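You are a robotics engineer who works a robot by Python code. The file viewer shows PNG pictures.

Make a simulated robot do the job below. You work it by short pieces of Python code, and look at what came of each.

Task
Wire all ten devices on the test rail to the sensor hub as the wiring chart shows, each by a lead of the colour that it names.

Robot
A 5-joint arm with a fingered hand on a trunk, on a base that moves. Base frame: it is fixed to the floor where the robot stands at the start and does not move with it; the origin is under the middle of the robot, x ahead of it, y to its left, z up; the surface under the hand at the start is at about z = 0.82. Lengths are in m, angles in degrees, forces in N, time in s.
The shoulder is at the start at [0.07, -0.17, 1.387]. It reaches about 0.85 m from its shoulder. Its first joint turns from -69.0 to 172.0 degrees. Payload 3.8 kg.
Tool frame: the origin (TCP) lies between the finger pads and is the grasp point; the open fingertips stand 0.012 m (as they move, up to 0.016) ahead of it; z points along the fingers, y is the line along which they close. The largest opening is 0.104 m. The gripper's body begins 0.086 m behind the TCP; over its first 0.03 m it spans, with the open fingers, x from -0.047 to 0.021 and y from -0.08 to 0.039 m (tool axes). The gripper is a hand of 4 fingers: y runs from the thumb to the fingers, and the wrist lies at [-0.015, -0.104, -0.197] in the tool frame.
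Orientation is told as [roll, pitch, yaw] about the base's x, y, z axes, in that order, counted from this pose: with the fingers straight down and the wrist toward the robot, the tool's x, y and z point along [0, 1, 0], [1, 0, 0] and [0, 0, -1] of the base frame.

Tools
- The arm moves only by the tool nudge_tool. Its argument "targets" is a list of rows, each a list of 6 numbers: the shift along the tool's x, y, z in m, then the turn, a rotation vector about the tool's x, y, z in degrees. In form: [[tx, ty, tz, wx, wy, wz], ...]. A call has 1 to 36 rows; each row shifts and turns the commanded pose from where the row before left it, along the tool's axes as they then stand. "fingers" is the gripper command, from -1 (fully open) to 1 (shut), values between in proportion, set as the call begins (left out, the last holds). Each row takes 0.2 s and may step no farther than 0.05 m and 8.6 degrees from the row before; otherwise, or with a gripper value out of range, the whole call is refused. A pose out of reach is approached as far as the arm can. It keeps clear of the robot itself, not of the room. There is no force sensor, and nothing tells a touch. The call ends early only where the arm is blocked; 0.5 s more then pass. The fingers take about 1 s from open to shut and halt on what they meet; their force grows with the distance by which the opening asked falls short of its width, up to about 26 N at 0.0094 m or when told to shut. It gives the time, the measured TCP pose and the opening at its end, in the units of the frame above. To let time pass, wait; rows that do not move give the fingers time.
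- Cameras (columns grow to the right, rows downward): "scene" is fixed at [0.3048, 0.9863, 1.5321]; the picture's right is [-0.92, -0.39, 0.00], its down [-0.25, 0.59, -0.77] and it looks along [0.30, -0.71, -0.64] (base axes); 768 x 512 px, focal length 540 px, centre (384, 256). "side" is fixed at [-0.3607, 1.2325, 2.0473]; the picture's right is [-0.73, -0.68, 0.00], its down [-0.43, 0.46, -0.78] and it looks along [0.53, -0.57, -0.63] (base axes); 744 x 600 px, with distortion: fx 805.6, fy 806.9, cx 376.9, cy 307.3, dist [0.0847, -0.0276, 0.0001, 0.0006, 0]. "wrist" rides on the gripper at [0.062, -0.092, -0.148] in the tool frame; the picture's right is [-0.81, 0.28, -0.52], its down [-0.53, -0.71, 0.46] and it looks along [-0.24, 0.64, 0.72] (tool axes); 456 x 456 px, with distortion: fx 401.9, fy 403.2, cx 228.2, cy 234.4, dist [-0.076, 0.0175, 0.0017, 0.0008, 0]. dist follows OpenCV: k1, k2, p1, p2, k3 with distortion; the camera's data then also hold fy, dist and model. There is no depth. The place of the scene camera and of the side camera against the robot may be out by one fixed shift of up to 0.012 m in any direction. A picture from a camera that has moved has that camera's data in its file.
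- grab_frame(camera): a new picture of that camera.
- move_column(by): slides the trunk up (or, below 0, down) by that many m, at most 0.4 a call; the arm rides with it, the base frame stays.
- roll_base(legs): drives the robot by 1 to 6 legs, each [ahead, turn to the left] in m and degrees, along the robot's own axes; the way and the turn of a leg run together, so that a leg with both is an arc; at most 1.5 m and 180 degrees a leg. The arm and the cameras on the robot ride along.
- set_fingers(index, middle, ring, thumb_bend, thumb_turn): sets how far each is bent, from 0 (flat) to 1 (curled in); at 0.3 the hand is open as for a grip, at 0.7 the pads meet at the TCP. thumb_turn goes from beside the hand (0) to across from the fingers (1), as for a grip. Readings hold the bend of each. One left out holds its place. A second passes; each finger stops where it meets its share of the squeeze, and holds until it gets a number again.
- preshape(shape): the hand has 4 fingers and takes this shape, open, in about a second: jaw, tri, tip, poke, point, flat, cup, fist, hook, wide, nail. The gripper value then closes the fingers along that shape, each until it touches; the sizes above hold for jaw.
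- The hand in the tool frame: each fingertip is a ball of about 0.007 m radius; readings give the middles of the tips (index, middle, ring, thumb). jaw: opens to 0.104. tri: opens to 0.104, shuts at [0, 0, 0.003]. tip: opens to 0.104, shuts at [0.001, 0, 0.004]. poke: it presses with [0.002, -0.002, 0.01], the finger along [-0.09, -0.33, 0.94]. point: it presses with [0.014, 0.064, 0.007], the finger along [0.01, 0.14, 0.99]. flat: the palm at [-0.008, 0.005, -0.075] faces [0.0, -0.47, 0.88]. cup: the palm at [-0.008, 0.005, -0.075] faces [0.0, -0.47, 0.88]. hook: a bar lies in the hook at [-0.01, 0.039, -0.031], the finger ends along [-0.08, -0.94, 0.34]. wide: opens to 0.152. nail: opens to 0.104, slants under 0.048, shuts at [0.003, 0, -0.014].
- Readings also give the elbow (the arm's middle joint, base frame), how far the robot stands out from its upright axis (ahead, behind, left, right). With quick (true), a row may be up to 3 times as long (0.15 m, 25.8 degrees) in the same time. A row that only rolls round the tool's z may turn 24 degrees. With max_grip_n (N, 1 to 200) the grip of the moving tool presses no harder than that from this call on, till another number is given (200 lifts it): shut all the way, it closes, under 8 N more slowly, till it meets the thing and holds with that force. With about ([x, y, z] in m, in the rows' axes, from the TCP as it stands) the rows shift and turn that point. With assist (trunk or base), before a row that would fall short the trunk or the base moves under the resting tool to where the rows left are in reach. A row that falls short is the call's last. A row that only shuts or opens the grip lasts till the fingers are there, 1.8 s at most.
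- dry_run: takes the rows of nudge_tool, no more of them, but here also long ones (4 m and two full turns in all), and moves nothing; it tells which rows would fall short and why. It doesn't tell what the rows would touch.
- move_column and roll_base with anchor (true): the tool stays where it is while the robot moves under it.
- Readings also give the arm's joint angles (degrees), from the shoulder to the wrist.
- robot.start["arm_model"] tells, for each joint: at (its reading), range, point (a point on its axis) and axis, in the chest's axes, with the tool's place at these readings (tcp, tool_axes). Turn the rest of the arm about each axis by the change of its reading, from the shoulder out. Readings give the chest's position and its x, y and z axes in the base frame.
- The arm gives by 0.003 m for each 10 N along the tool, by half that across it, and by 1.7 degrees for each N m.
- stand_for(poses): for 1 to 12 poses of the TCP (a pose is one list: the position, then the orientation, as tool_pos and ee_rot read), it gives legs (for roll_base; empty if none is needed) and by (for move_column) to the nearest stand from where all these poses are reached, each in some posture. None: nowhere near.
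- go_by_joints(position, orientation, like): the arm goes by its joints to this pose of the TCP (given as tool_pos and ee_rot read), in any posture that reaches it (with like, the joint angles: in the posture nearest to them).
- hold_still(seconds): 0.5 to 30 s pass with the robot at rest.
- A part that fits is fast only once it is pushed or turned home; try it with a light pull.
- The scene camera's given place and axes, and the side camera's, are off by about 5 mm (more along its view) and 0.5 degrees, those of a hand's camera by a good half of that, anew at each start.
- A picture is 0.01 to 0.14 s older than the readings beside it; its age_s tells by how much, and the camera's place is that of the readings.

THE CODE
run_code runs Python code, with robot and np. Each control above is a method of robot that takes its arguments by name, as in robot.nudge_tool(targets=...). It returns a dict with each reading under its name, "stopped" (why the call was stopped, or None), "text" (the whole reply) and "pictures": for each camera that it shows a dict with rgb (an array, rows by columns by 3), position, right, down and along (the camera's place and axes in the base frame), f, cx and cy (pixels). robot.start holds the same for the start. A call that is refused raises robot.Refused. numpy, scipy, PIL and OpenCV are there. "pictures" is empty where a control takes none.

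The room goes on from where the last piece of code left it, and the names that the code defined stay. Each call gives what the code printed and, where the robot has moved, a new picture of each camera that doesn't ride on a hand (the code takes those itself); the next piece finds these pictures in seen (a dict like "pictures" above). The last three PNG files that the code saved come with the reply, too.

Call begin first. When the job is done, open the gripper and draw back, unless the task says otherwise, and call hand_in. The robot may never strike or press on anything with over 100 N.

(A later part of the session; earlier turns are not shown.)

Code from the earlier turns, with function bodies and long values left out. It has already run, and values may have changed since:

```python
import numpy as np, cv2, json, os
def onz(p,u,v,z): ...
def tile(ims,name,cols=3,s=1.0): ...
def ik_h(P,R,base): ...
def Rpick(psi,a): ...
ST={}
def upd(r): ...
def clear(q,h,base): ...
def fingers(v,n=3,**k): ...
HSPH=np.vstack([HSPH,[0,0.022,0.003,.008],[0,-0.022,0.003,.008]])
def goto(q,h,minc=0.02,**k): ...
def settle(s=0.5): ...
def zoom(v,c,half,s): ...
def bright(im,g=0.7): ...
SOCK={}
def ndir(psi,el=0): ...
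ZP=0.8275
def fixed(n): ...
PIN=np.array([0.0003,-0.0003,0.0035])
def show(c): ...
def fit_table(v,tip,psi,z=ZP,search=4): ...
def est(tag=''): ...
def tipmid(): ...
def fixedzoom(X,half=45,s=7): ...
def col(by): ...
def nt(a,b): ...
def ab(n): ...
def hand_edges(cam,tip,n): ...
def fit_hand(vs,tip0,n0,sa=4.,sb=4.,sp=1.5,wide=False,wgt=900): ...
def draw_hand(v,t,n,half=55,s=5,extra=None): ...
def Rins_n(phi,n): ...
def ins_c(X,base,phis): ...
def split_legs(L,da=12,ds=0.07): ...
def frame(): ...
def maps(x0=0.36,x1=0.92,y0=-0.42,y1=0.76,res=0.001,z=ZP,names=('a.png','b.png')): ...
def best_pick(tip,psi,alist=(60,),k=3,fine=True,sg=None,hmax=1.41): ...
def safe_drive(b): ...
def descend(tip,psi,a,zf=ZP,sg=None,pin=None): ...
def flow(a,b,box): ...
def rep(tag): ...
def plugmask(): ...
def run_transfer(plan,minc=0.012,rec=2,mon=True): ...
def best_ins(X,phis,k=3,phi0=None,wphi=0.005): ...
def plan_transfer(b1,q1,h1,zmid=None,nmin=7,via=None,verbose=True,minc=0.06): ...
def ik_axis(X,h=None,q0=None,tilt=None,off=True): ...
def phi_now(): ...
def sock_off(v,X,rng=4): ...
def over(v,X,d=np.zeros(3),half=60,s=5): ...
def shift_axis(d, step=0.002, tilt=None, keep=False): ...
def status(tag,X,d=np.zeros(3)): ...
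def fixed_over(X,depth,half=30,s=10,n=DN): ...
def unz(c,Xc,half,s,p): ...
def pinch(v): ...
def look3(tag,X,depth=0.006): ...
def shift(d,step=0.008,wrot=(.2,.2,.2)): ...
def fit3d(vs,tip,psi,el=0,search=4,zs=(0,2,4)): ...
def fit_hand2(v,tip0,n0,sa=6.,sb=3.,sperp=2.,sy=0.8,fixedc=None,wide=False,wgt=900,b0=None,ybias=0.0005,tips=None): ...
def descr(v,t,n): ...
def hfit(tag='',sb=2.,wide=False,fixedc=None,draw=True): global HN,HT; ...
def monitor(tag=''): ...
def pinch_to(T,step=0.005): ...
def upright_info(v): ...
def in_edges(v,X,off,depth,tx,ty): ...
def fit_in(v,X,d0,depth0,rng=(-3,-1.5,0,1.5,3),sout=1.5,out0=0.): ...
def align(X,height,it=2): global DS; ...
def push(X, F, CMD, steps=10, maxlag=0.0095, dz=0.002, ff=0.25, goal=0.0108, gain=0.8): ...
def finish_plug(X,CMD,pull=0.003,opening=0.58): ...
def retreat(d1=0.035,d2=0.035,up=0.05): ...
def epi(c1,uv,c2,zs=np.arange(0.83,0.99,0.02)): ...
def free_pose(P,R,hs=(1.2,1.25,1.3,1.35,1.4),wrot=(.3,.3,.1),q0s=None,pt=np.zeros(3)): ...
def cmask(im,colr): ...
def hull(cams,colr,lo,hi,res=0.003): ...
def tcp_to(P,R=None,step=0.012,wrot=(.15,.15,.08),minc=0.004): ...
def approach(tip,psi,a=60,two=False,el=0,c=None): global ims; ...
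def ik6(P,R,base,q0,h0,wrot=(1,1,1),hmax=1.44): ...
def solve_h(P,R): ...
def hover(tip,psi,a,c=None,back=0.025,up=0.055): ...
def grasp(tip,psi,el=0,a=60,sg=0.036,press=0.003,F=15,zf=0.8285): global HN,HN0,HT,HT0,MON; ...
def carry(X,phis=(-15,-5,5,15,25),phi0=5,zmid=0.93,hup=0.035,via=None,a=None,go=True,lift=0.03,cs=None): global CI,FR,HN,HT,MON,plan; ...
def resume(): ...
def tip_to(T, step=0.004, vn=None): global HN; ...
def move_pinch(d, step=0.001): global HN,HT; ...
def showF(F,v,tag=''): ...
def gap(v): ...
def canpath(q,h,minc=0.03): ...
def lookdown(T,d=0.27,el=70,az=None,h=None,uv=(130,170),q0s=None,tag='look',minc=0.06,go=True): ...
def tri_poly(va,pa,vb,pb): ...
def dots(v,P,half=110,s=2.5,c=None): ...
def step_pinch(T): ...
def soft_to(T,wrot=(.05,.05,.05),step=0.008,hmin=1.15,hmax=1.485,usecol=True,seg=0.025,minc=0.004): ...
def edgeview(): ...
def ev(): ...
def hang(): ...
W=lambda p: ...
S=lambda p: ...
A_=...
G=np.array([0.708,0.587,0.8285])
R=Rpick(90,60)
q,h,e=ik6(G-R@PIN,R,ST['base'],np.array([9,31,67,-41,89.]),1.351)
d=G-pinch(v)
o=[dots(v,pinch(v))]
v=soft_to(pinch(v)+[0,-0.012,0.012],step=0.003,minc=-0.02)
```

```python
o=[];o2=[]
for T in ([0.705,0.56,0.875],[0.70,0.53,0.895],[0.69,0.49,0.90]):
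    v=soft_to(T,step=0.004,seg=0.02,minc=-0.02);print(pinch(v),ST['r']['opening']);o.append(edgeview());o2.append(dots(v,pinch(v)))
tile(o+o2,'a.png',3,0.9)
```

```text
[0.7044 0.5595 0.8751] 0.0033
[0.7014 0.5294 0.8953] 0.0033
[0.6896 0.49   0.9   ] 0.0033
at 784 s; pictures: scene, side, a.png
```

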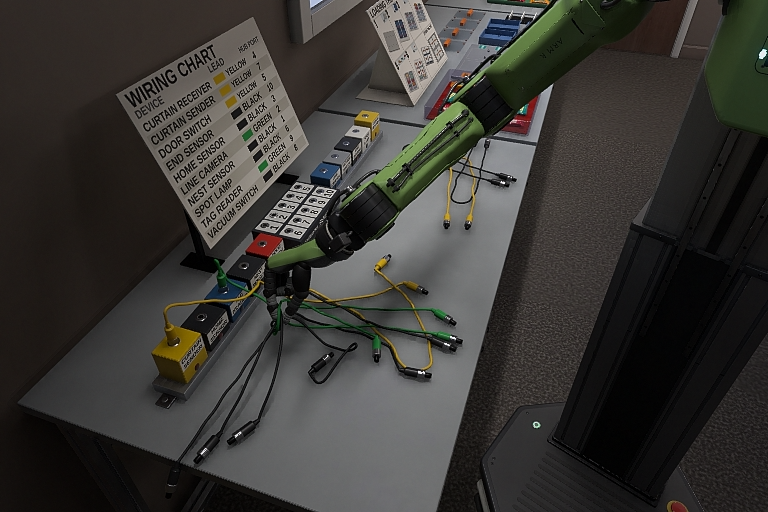

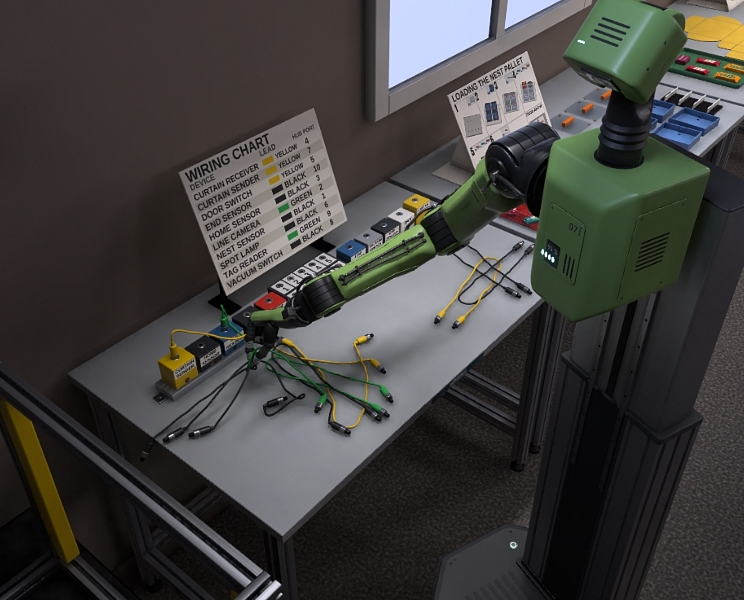

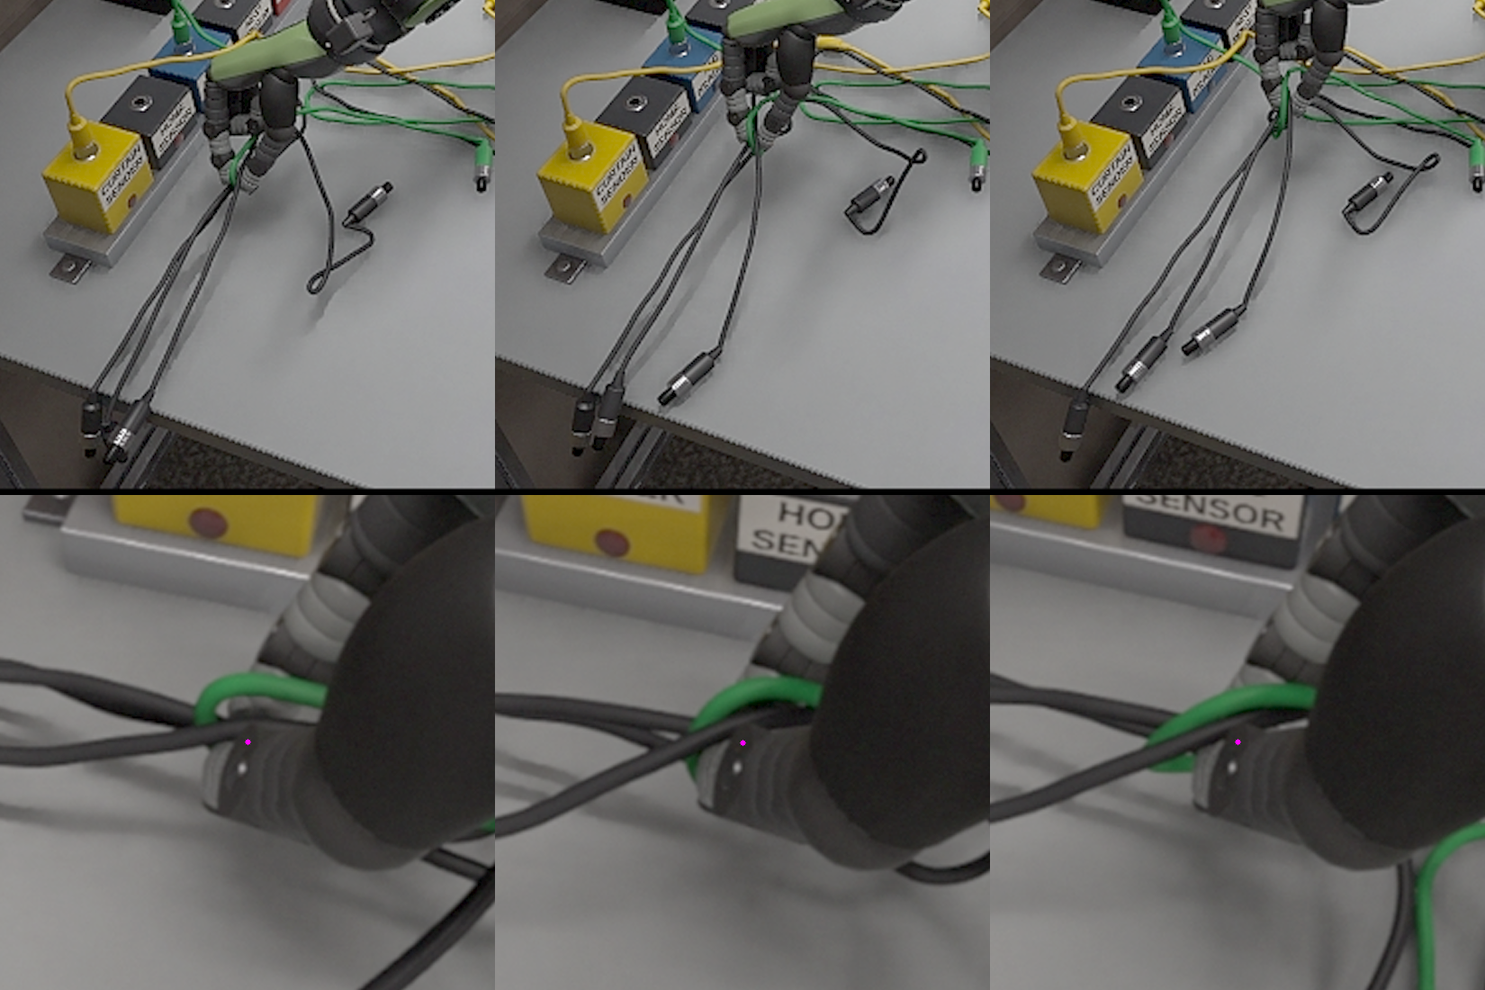

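```python
o=[];o2=[]
def midview(): return cv2.resize(bright(zoom(fixed('scene'),(275,375),140,2.2)[0],0.55),(550,550))
for T in ([0.685,0.46,0.92],[0.68,0.43,0.92],[0.675,0.40,0.91]):
    v=soft_to(T,step=0.004,seg=0.02,minc=-0.02);print(pinch(v),ST['r']['opening']);o.append(midview())
tile(o,'a.png',3)
```

```text
[0.6858 0.4605 0.9208] 0.0033
[0.6795 0.4311 0.9198] 0.0033
[0.6751 0.4006 0.9108] 0.0033
at 798 s; pictures: scene, side, a.png
```

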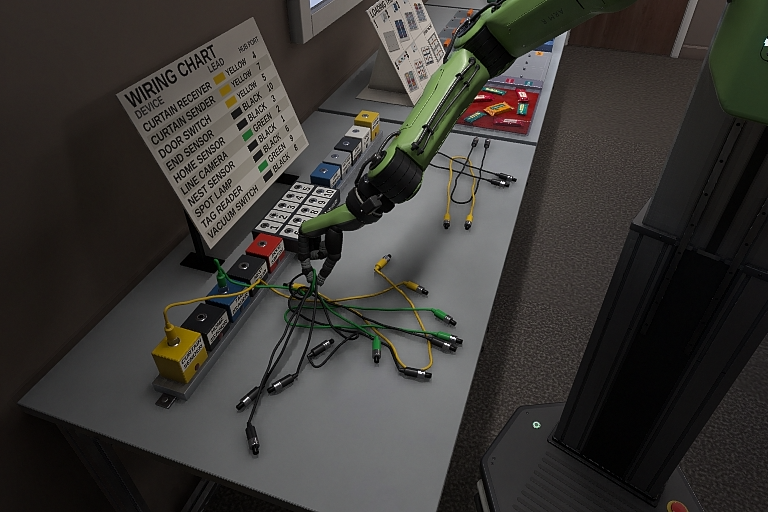

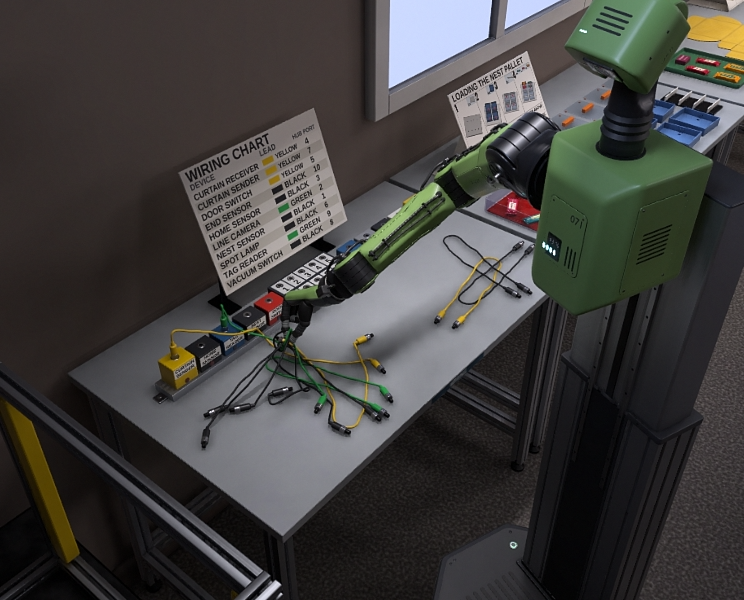

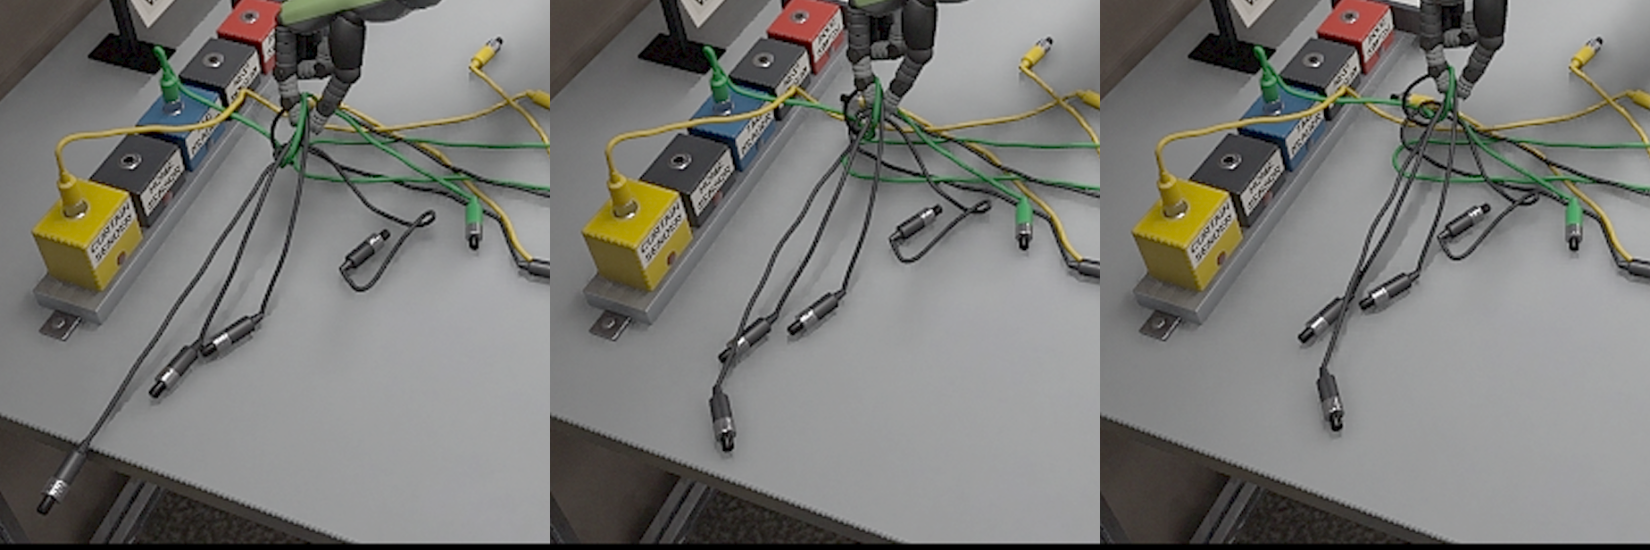

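```python
v=soft_to([0.672,0.385,0.848],step=0.004,seg=0.015,minc=-0.02)
fingers(0.8,3);fingers(0.6,3);fingers(0.4,4);settle();o=[midview()];col(0.03);settle();o.append(midview());col(0.09);settle();o.append(midview())
ims=[]
v1=lookdown([0.66,0.50,0.83],0.33,el=80,uv=(150,200),h=1.46)
tile([cv2.resize(ims[-1],(912,912),interpolation=cv2.INTER_CUBIC)],'a.png',1)
tile(o,'b.png',3)
```

```text
look cost 0.37 [  12.   18.   88. -100.  164.] 1.46
at 821 s; pictures: scene, side, a.png, b.png
```

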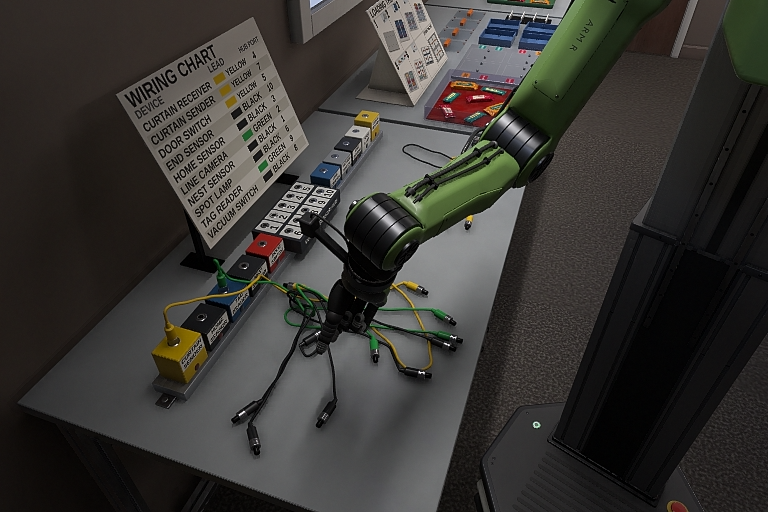

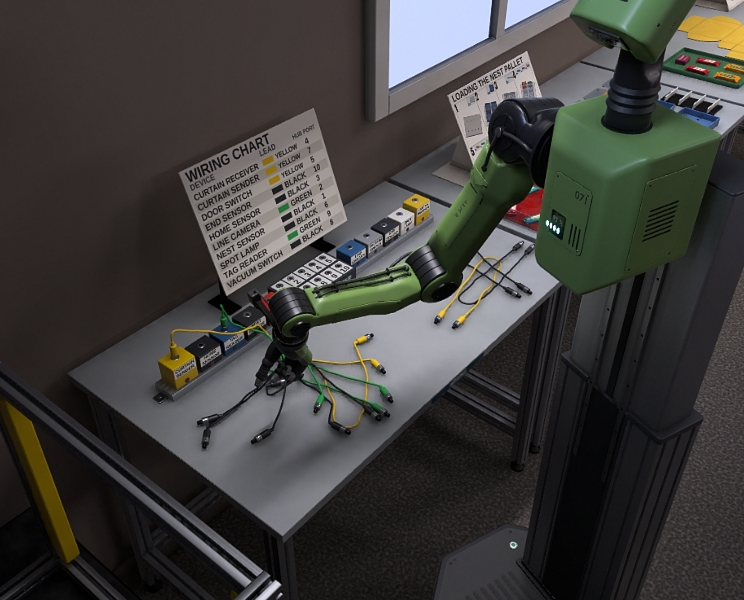

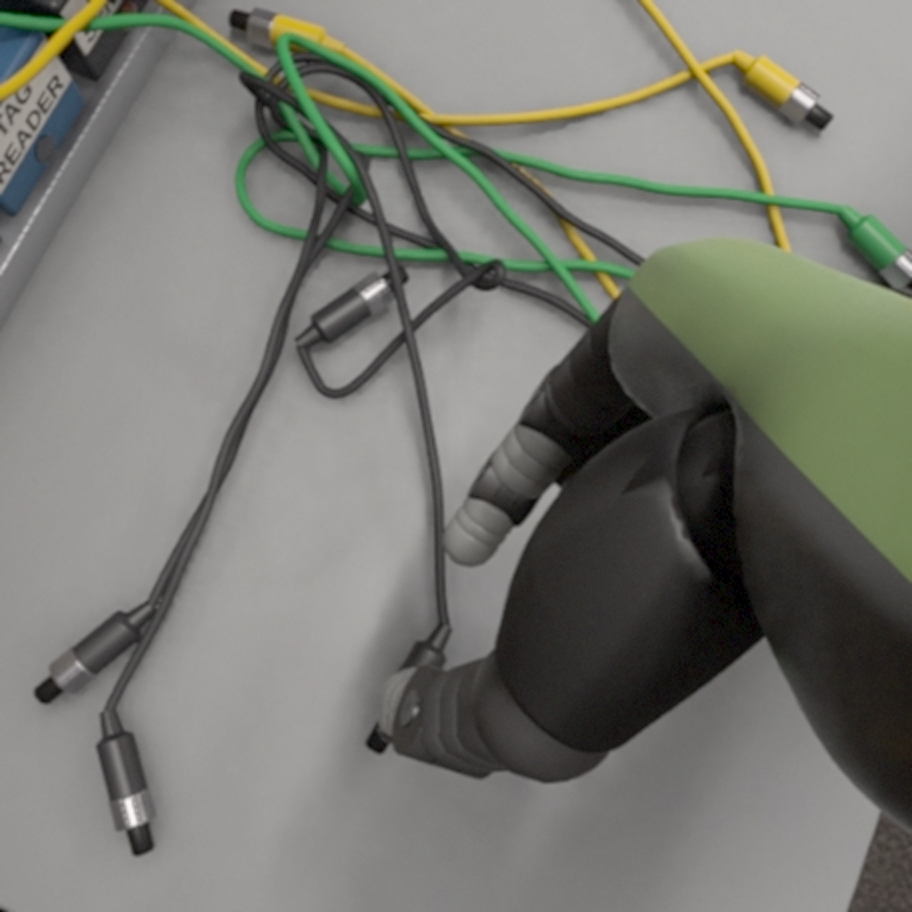

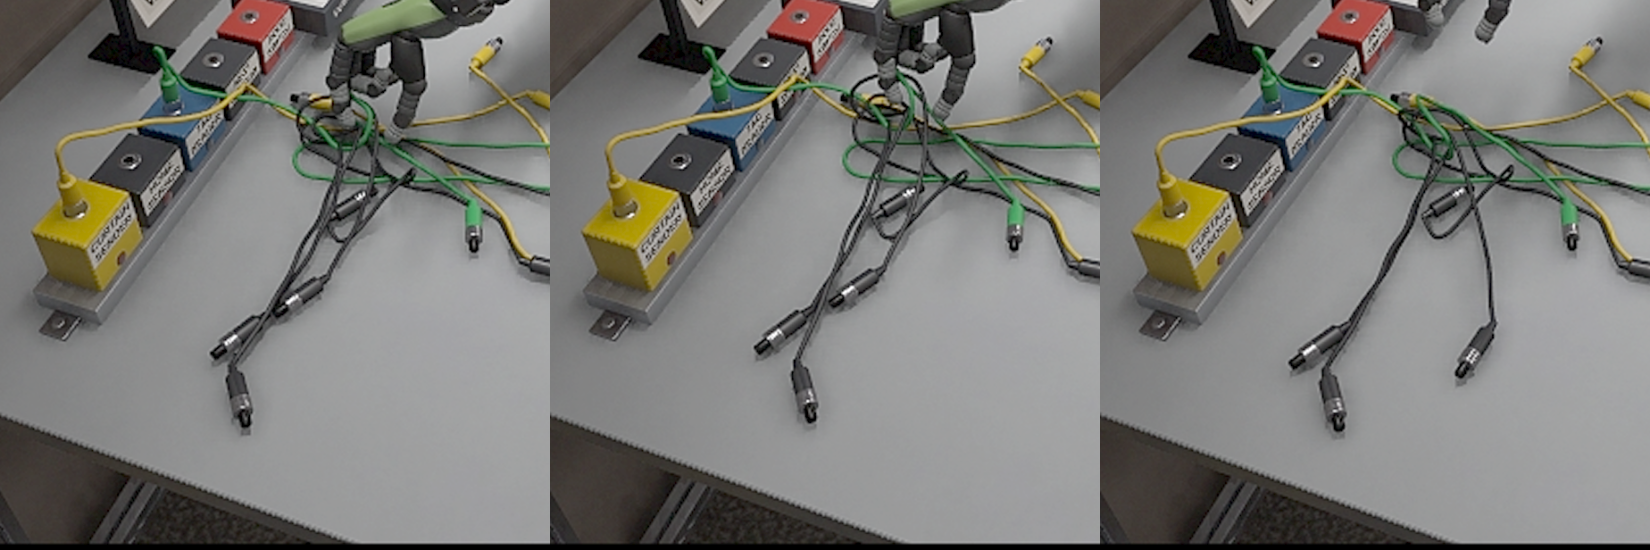

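```python
o=[]
def handview():
    v=est();a=bright(zoom(v,(240,290),110,1.7)[0],0.6);return a
for shp in ('nail','tip'):
    upd(robot.preshape(shape=shp))
    for f in (0.1,0.5,0.72,1.0):
        fingers(f,5,max_grip_n=7);settle();t=np.array(ST['r']['fingertips'])*1000;print(shp,f,ST['r']['opening'],t[0],t[3],t[1],{k:ST['r'][k] for k in ST['r'] if 'bend' in k or 'finger' in k and k!='fingertips'});o.append(handview())
fingers(0.5,4)
tile(o,'a.png',4)
```

```text
nail 0.1 0.0465 [  1.6  29.9 -13.7] [  1.4 -30.2 -14.2] [ -8.6  -4.6 -47.3] {'bend': [0.61, 0.93, 0.95, 0.39, 1.0]}
nail 0.5 0.0264 [  3.2  19.9 -13.5] [  2.4 -21.1 -15.2] [ -8.6  -4.6 -47.3] {'bend': [0.71, 0.93, 0.95, 0.5, 1.0]}
nail 0.72 0.0154 [  3.1  14.7 -13.6] [  3.5 -15.  -15.2] [ -8.6  -4.6 -47.3] {'bend': [0.73, 0.93, 0.95, 0.5, 1.0]}
nail 1.0 0.0 [  3.3   4.7 -14.4] [  1.3  -6.9 -15.7] [ -8.7  -3.2 -58.5] {'bend': [0.76, 1.0, 1.0, 0.5, 1.0]}
tip 0.1 0.0473 [ 0.1 30.1  3.6] [ -0.1 -30.8   2.8] [ -9.5  -3.1 -46.8] {'bend': [0.52, 0.93, 0.95, 0.52, 1.0]}
tip 0.5 0.0261 [ 0.2 19.4  3.3] [  0.4 -21.    3.2] [ -7.5  -3.5 -47.9] {'bend': [0.6, 0.93, 0.95, 0.6, 1.0]}
tip 0.72 0.015 [ 0.4 14.   3.7] [ -0.1 -15.8   3.1] [ -7.9  -3.7 -47. ] {'bend': [0.64, 0.93, 0.95, 0.65, 1.0]}
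tip 1.0 0.0 [3.1 6.7 3.9] [-0.6 -4.3  2.5] [ -7.4  -1.6 -58. ] {'bend': [0.7, 1.0, 1.0, 0.7, 1.0]}
at 844 s; pictures: scene, side, a.png
```

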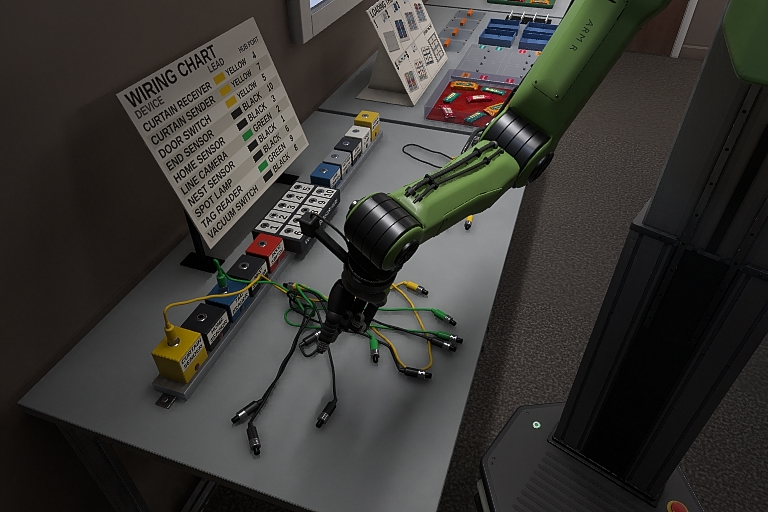

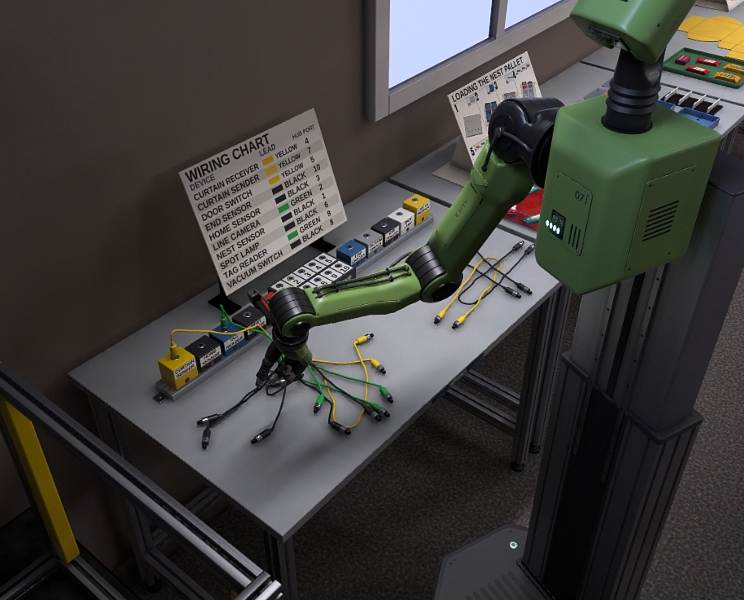

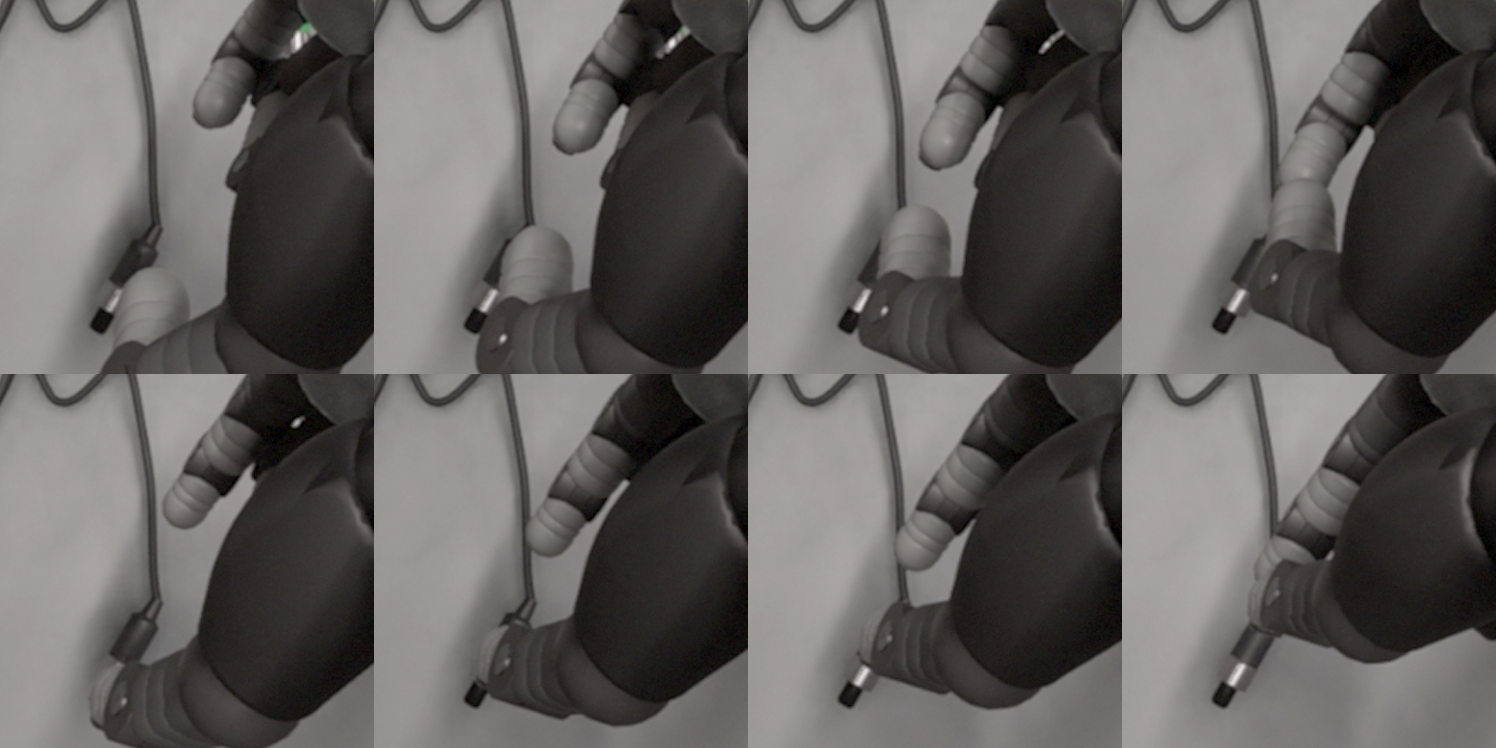

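```python
t0=onz(v1,376/2,747/2,ZP);t1=onz(v1,438/2,645/2,ZP);psi=np.degrees(np.arctan2(*(t0-t1)[1::-1]));print(t0,psi)
for nm_,p0,p1 in (('B1b',(141,853),(115,730)),('B2b',(38,696),(135,620)),('B2a',(404,272),(318,332))):
    a_=onz(v1,p0[0]/2,p0[1]/2,ZP);b_=onz(v1,p1[0]/2,p1[1]/2,ZP);print(nm_,a_,np.degrees(np.arctan2(*(a_-b_)[1::-1])))
tip,psi,el=approach(t0,psi,60)
```

```text
[0.5681 0.602  0.8275] 85.74019357821051
B1b [0.6271 0.6757 0.8275] 132.56342709037494
B2b [0.6903 0.6453 0.8275] 66.3901156135374
B2a [0.6475 0.4304 0.8275] -115.04003747730596
{'tot': np.float64(0.958), 'score': np.float64(0.998), 'base': array([ 0.089,  0.185, 84.055]), 'h': np.float64(1.218), 'q': array([-14.266,  46.1  , 119.12 , -84.07 , 119.033]), 'sl': np.float64(2.437), 'a': np.int64(60)}
plug [0.5684 0.6034 0.8275] 86.23376243292633 0.25902711525461175
at 852 s; pictures: scene, side, a.png
```

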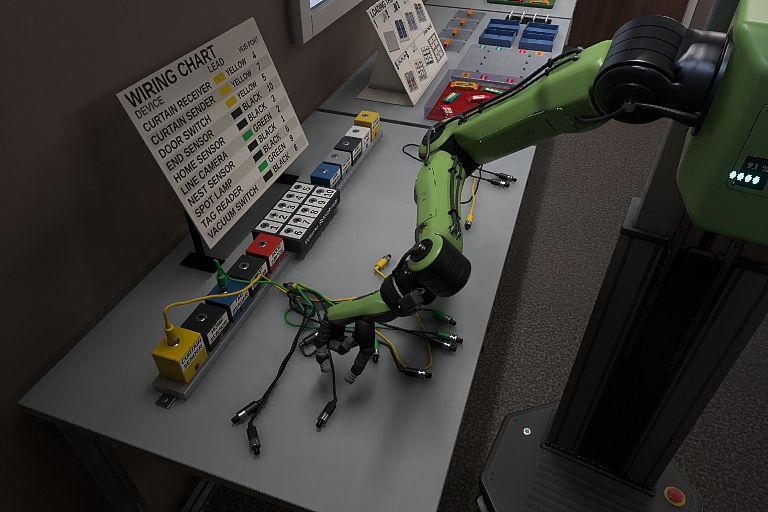

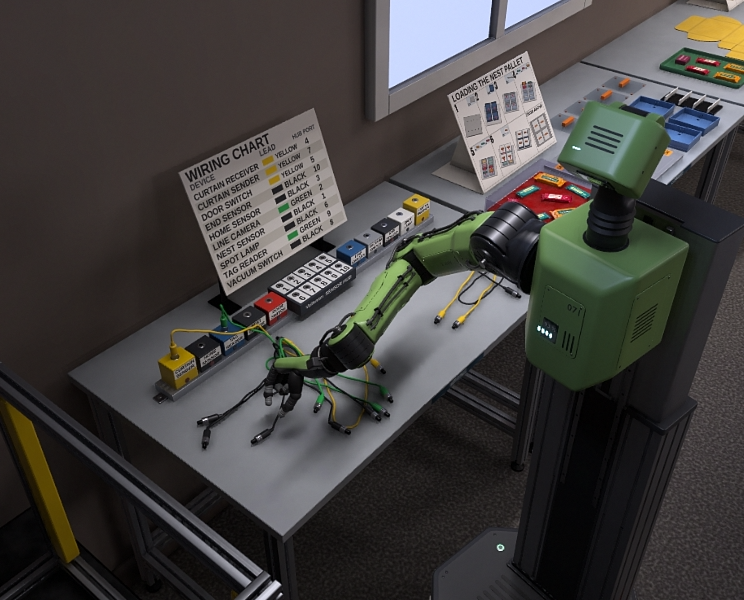

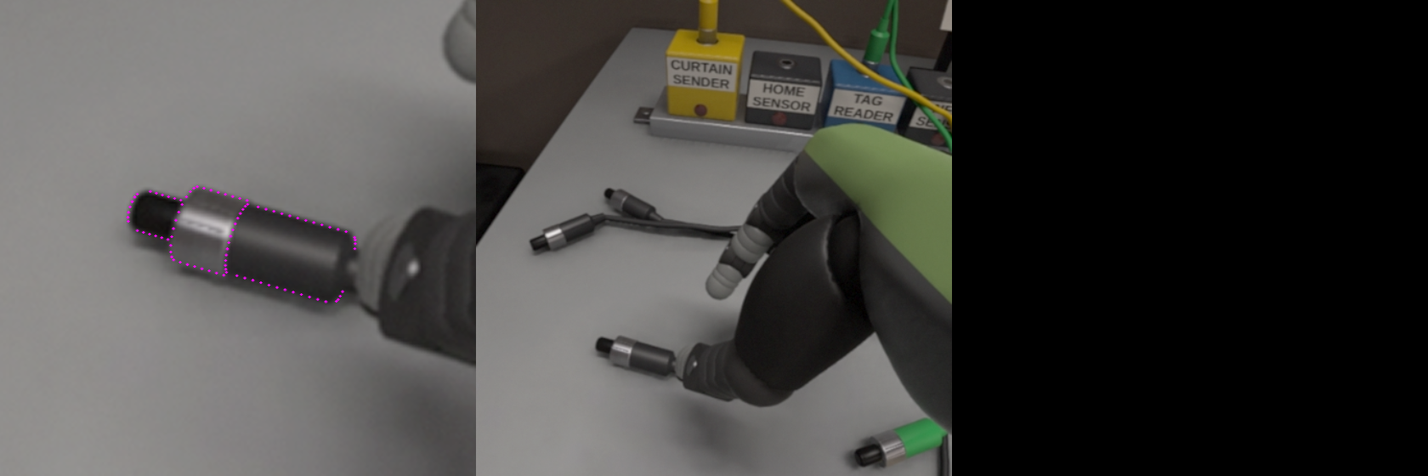

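```python
upd(robot.preshape(shape='nail'));fingers(0.5,5);settle()
PINN=np.array([0.003,-0.0003,-0.0143]);MON=[]
v=descend(tip,psi,60,zf=0.8315,sg=0.035,pin=PINN)
for k in range(5):
    col(-0.0012);settle(0.5);v=est();t=np.array(ST['r']['fingertips']);print(np.round((v['Pm']+v['Rm']@t[0])[2]*1000,1),np.round((v['Pm']+v['Rm']@t[3])[2]*1000,1),t[0]*1000,t[3]*1000,'h',ST['h'],'P',v['Pm'][2])
n=ndir(psi);t0_,n0=v['Rm'].T@(tip-v['Pm']),v['Rm'].T@n;MON.append(draw_hand(v,t0_,n0,80,3))
MON+= [cv2.resize(x,(480,480)) for x in fixedzoom(tip-0.03*n,30)]
tile(MON,'a.png',3)
```

```text
pre err [-0.4192 -0.3106 -0.1981] [-0.1038  0.1282 -0.1051]
down [ 0.3091 -0.2258 -0.0472] [[0.0015, 0.0203, -0.0139], [-0.0089, -0.0041, -0.048], [-0.0253, -0.0069, -0.055], [0.0018, -0.0216, -0.0146]]
829.4 830.1 [  1.5  20.3 -13.9] [  1.8 -21.6 -14.6] h 1.206 P 0.8166231597178206
828.8 829.5 [  1.5  20.3 -13.9] [  1.8 -21.6 -14.6] h 1.206 P 0.8159932405404732
826.6 828.0 [  1.5  20.3 -13.9] [  2.9 -21.  -14.7] h 1.2006 P 0.8138434188856872
826.4 827.7 [  1.5  20.3 -13.9] [  2.9 -21.  -14.7] h 1.2006 P 0.8135746312727843
827.7 829.5 [  1.5  20.3 -13.9] [  2.2 -21.5 -15.6] h 1.2019 P 0.8148911533049993
at 867 s; pictures: scene, side, a.png
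```

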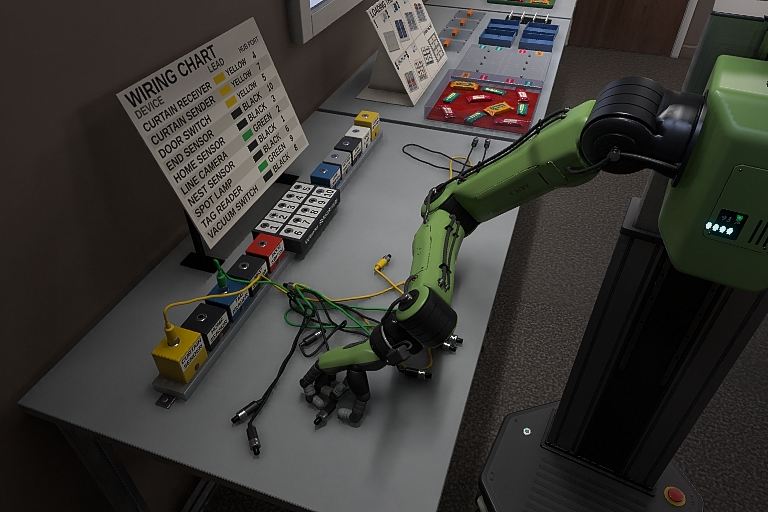

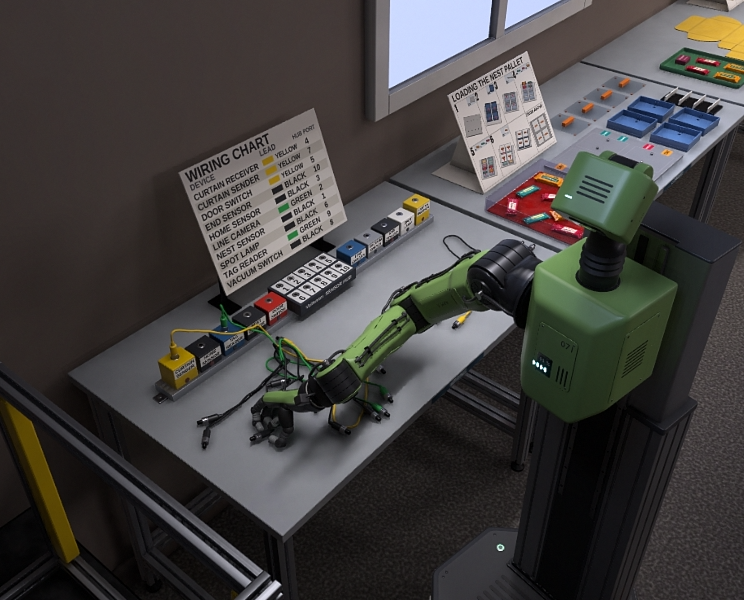

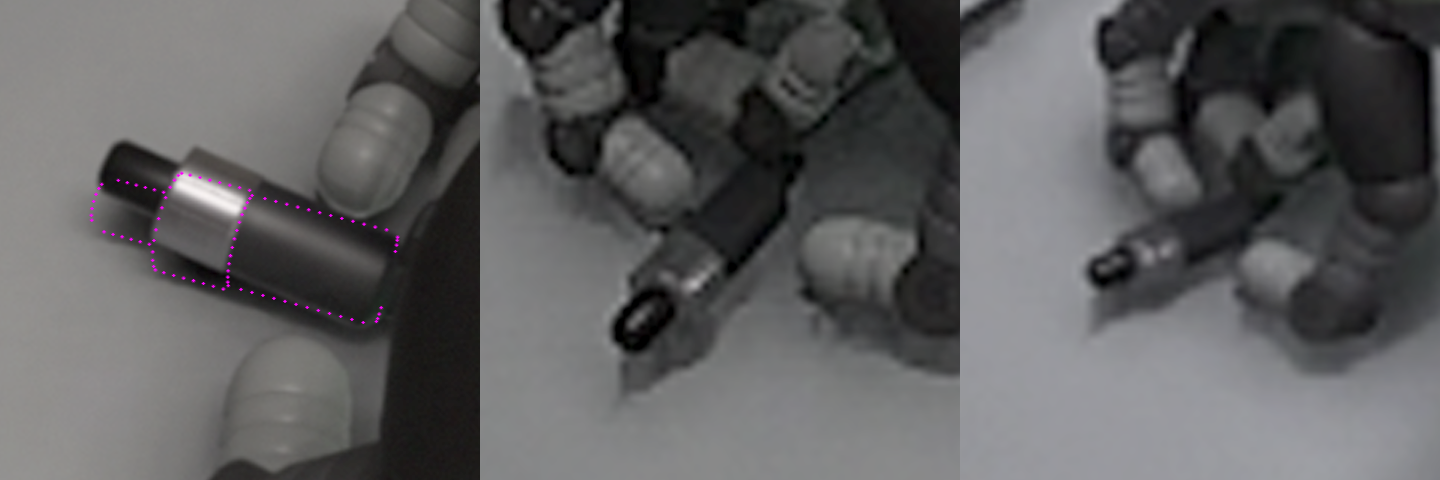

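```python
MON=[]
fingers(1.0,7,max_grip_n=5);settle();HT,HN=t0_,n0;HT0,HN0=t0_,n0;v=hfit('shut',sb=6,wide=True);HT0,HN0=HT.copy(),HN.copy();print(v['tips'][[0,3]]*1000)
col(0.008);col(0.008);settle();v=hfit('lift',sb=4);print(v['tips'][[0,3]]*1000)
fingers(1.0,3,max_grip_n=15);settle();v=hfit('firm',sb=4);print(v['tips'][[0,3]]*1000)
MON+= [cv2.resize(x,(300,300)) for x in fixedzoom(pinch(v),30)]
tile(MON,'a.png',5,1.2)
```

```text
shut open 0.0096 tip [35.2 -0.1 -0.8] ab [66.8  1.4] grip s 35.1 out 0.5 side 0.6 s 0.273
[[  3.5  11.3 -14.8]
 [  2.9 -14.3 -15.3]]
lift open 0.0084 tip [34.5 -2.1 -0.1] ab [65.2 -1. ] grip s 35.0 out -0.6 side 0.3 s 0.277
[[  3.3  10.7 -13.6]
 [  1.8 -14.2 -14.9]]
firm open 0.0087 tip [34.8 -1.4 -0.8] ab [65.5  0.2] grip s 34.3 out -1.1 side 0.3 s 0.276
[[  3.3  10.7 -13.6]
 [  2.9 -14.3 -14.6]]
at 872 s; pictures: scene, side, a.png
```

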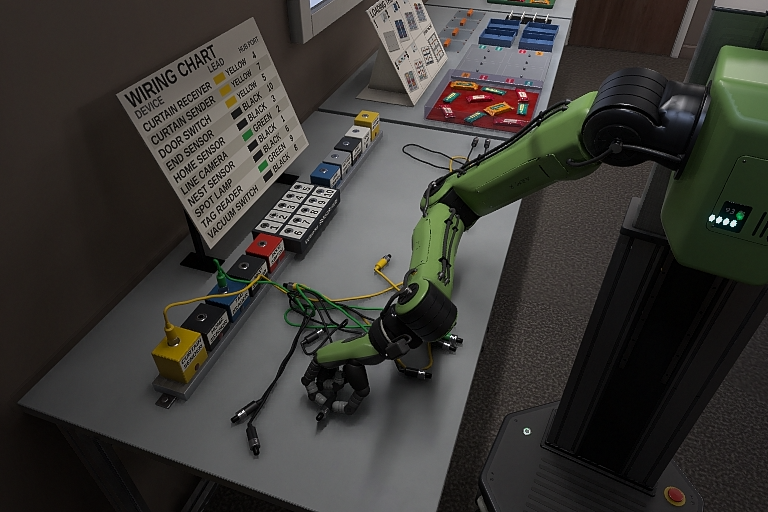

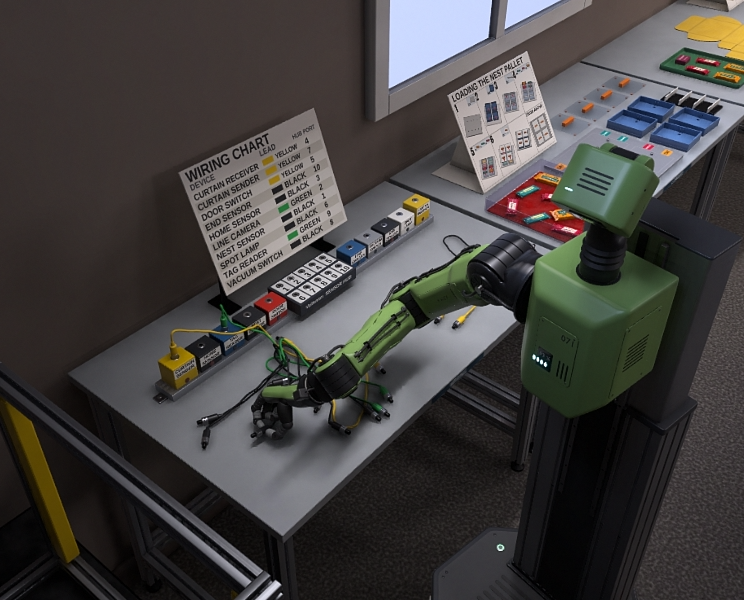

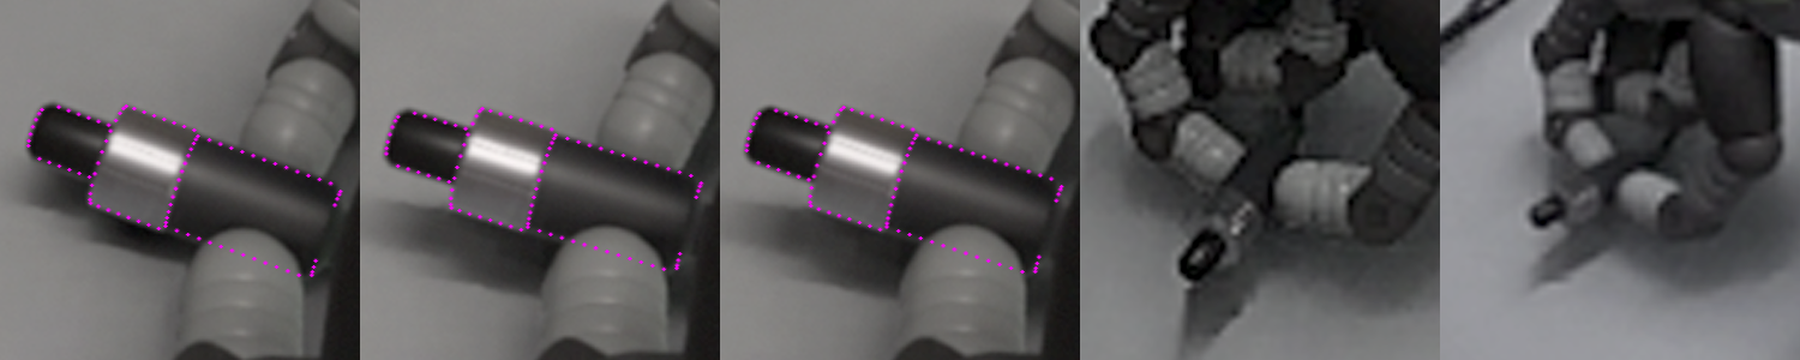

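```python
MON=[];col(-0.006)
for F_ in (15,15,20,20):
    fingers(1.0,2,max_grip_n=F_);settle(5);v=hfit('F%d'%F_,sb=4);print(v['tips'][[0,3]].ravel()*1000)
fingers(1.0,2,max_grip_n=15)
tile(MON,'a.png',4,1.2)
```

```text
F15 open 0.0086 tip [34.9 -1.5 -1.1] ab [65.6  0.2] grip s 34.3 out -1.3 side 0.2 s 0.278
[  3.3  10.7 -13.6   2.9 -14.3 -14.6]
F15 open 0.0086 tip [34.9 -1.5 -1.2] ab [65.6  0.2] grip s 34.3 out -1.3 side 0.1 s 0.278
[  3.3  10.7 -13.6   2.9 -14.3 -14.6]
F20 open 0.008 tip [34.9 -4.  -1.5] ab [65.3 -3.1] grip s 34.1 out -2.2 side 0.5 s 0.276
[  4.4   9.5 -12.7   1.7 -14.6 -14.9]
F20 open 0.008 tip [35.  -4.1 -1.7] ab [65.2 -3.1] grip s 34.1 out -2.3 side 0.3 s 0.276
[  4.4   9.5 -12.7   1.7 -14.6 -14.9]
at 896 s; pictures: scene, side, a.png
```

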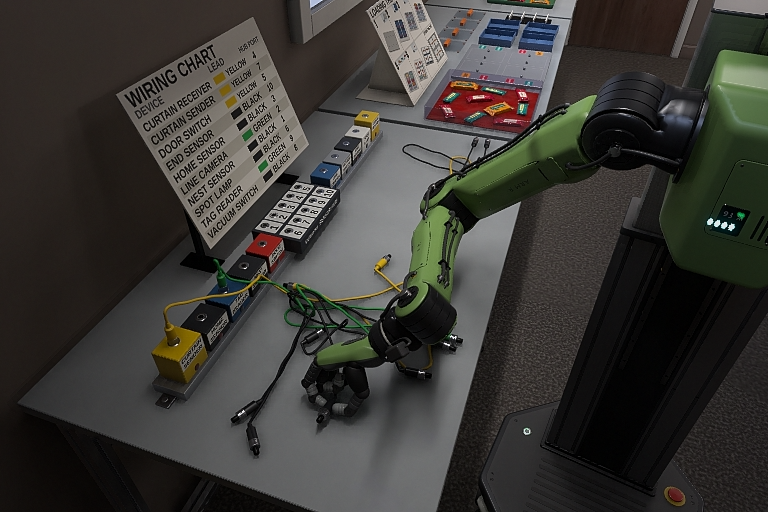

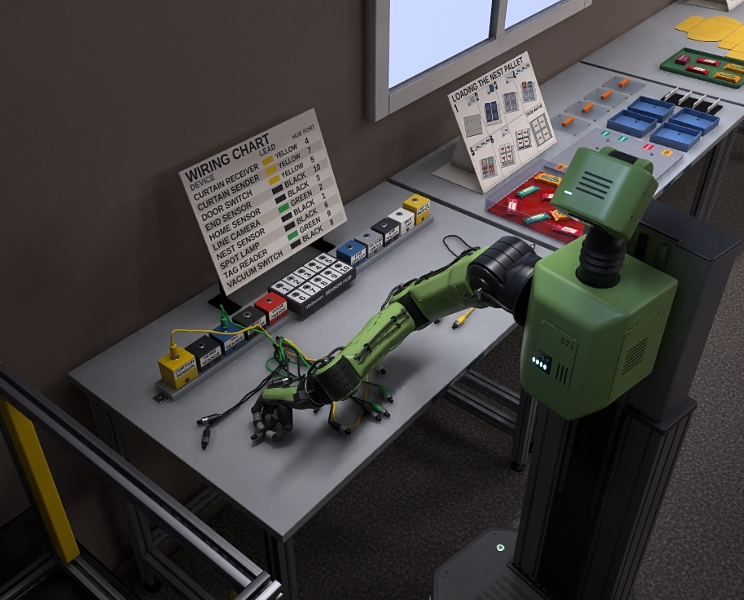

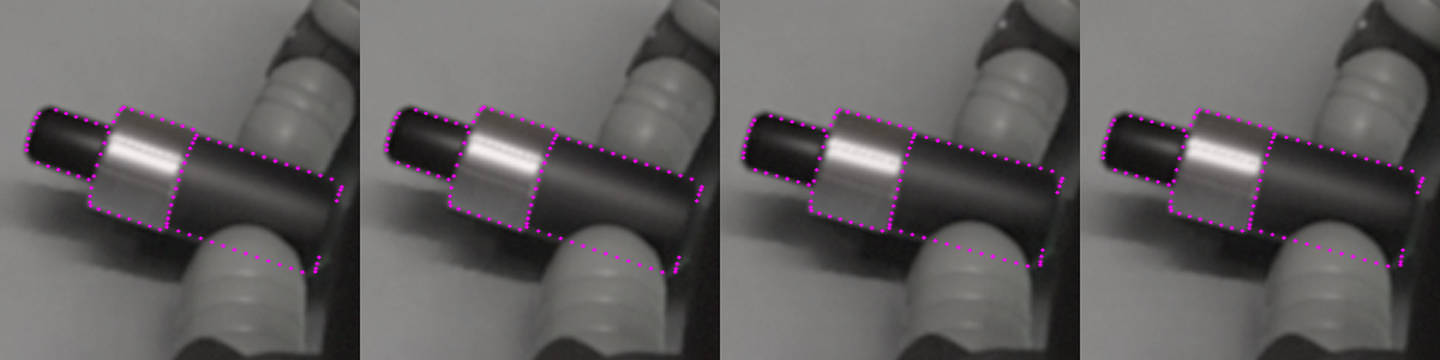

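```python
v=hfit('now',sb=4);HT0,HN0=HT.copy(),HN.copy()
X=SOCK['nest'];print(HSPH)
carry(X,phis=(-15,-5,5,15),phi0=0,zmid=0.94,go=False)
```

```text
now open 0.008 tip [34.8 -2.3 -1.4] ab [65.  -0.3] grip s 33.9 out -2.0 side 0.3 s 0.280
[[ 0.     0.02  -0.02   0.012]
 [ 0.    -0.02  -0.02   0.012]
 [ 0.     0.03  -0.05   0.014]
 [ 0.    -0.035 -0.06   0.018]
 [-0.012  0.025 -0.035  0.012]
 [-0.03   0.025 -0.04   0.012]
 [-0.013 -0.015 -0.1    0.04 ]
 [-0.015 -0.06  -0.14   0.045]
 [ 0.062 -0.092 -0.148  0.03 ]
 [-0.015 -0.104 -0.197  0.05 ]
 [ 0.     0.022  0.003  0.008]
 [ 0.    -0.022  0.003  0.008]]
{'score': np.float64(1.0), 'base': array([ 0.08,  0.15, 60.  ]), 'h': np.float64(1.263), 'q': array([  9.738,  40.218,  83.266, -31.644, -31.561]), 'k': np.float64(0.451), 'kr': np.float64(0.118), 'cl': np.float64(0.122), 'phi': np.int64(-5), 'tot': np.float64(0.86)}
[ 0.   -8.51] [ -8.  45. 120. -76.  96.] h1.25 P [0.61 0.55 0.9 ] swing [0.62 0.5  0.85] er [ 1.  8. -1.] c 0.022 0.031
[-0.04  0.  ] [ -4.  50. 114. -72.  75.] h1.26 P [0.65 0.52 0.93] swing [0.6  0.51 0.9 ] er [-3.  7. -5.] c 0.064 0.072
[ 0.   -7.89] [  3.  42. 109. -62.  53.] h1.26 P [0.69 0.5  0.94] swing [0.69 0.44 0.93] er [-5. 13. -0.] c 0.082 0.087
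[ 0.   -7.89] [  9.  33. 101. -51.  29.] h1.27 P [0.73 0.47 0.94] swing [0.73 0.41 0.94] er [-7. 17.  6.] c 0.066 0.068
[0 0] [ 12.  34.  99. -54.   8.] h1.28 P [0.75 0.44 0.95] swing [0.73 0.47 0.94] er [-2. 10.  5.] c 0.068 0.060
[0 0] [ 12.  37.  92. -47. -23.] h1.29 P [0.81 0.42 0.96] swing [0.75 0.44 0.95] er [-0. -1. -6.] c 0.060 0.055
[0 0] [ 10.  40.  83. -32. -32.] h1.30 P [0.85 0.39 0.95] swing [0.81 0.42 0.96] er [0. 0. 0.] c 0.060 0.052
min clear 0.022193657744394864 steps 7 max dq 31.201751365832607
at 897 s; pictures: scene, side
```

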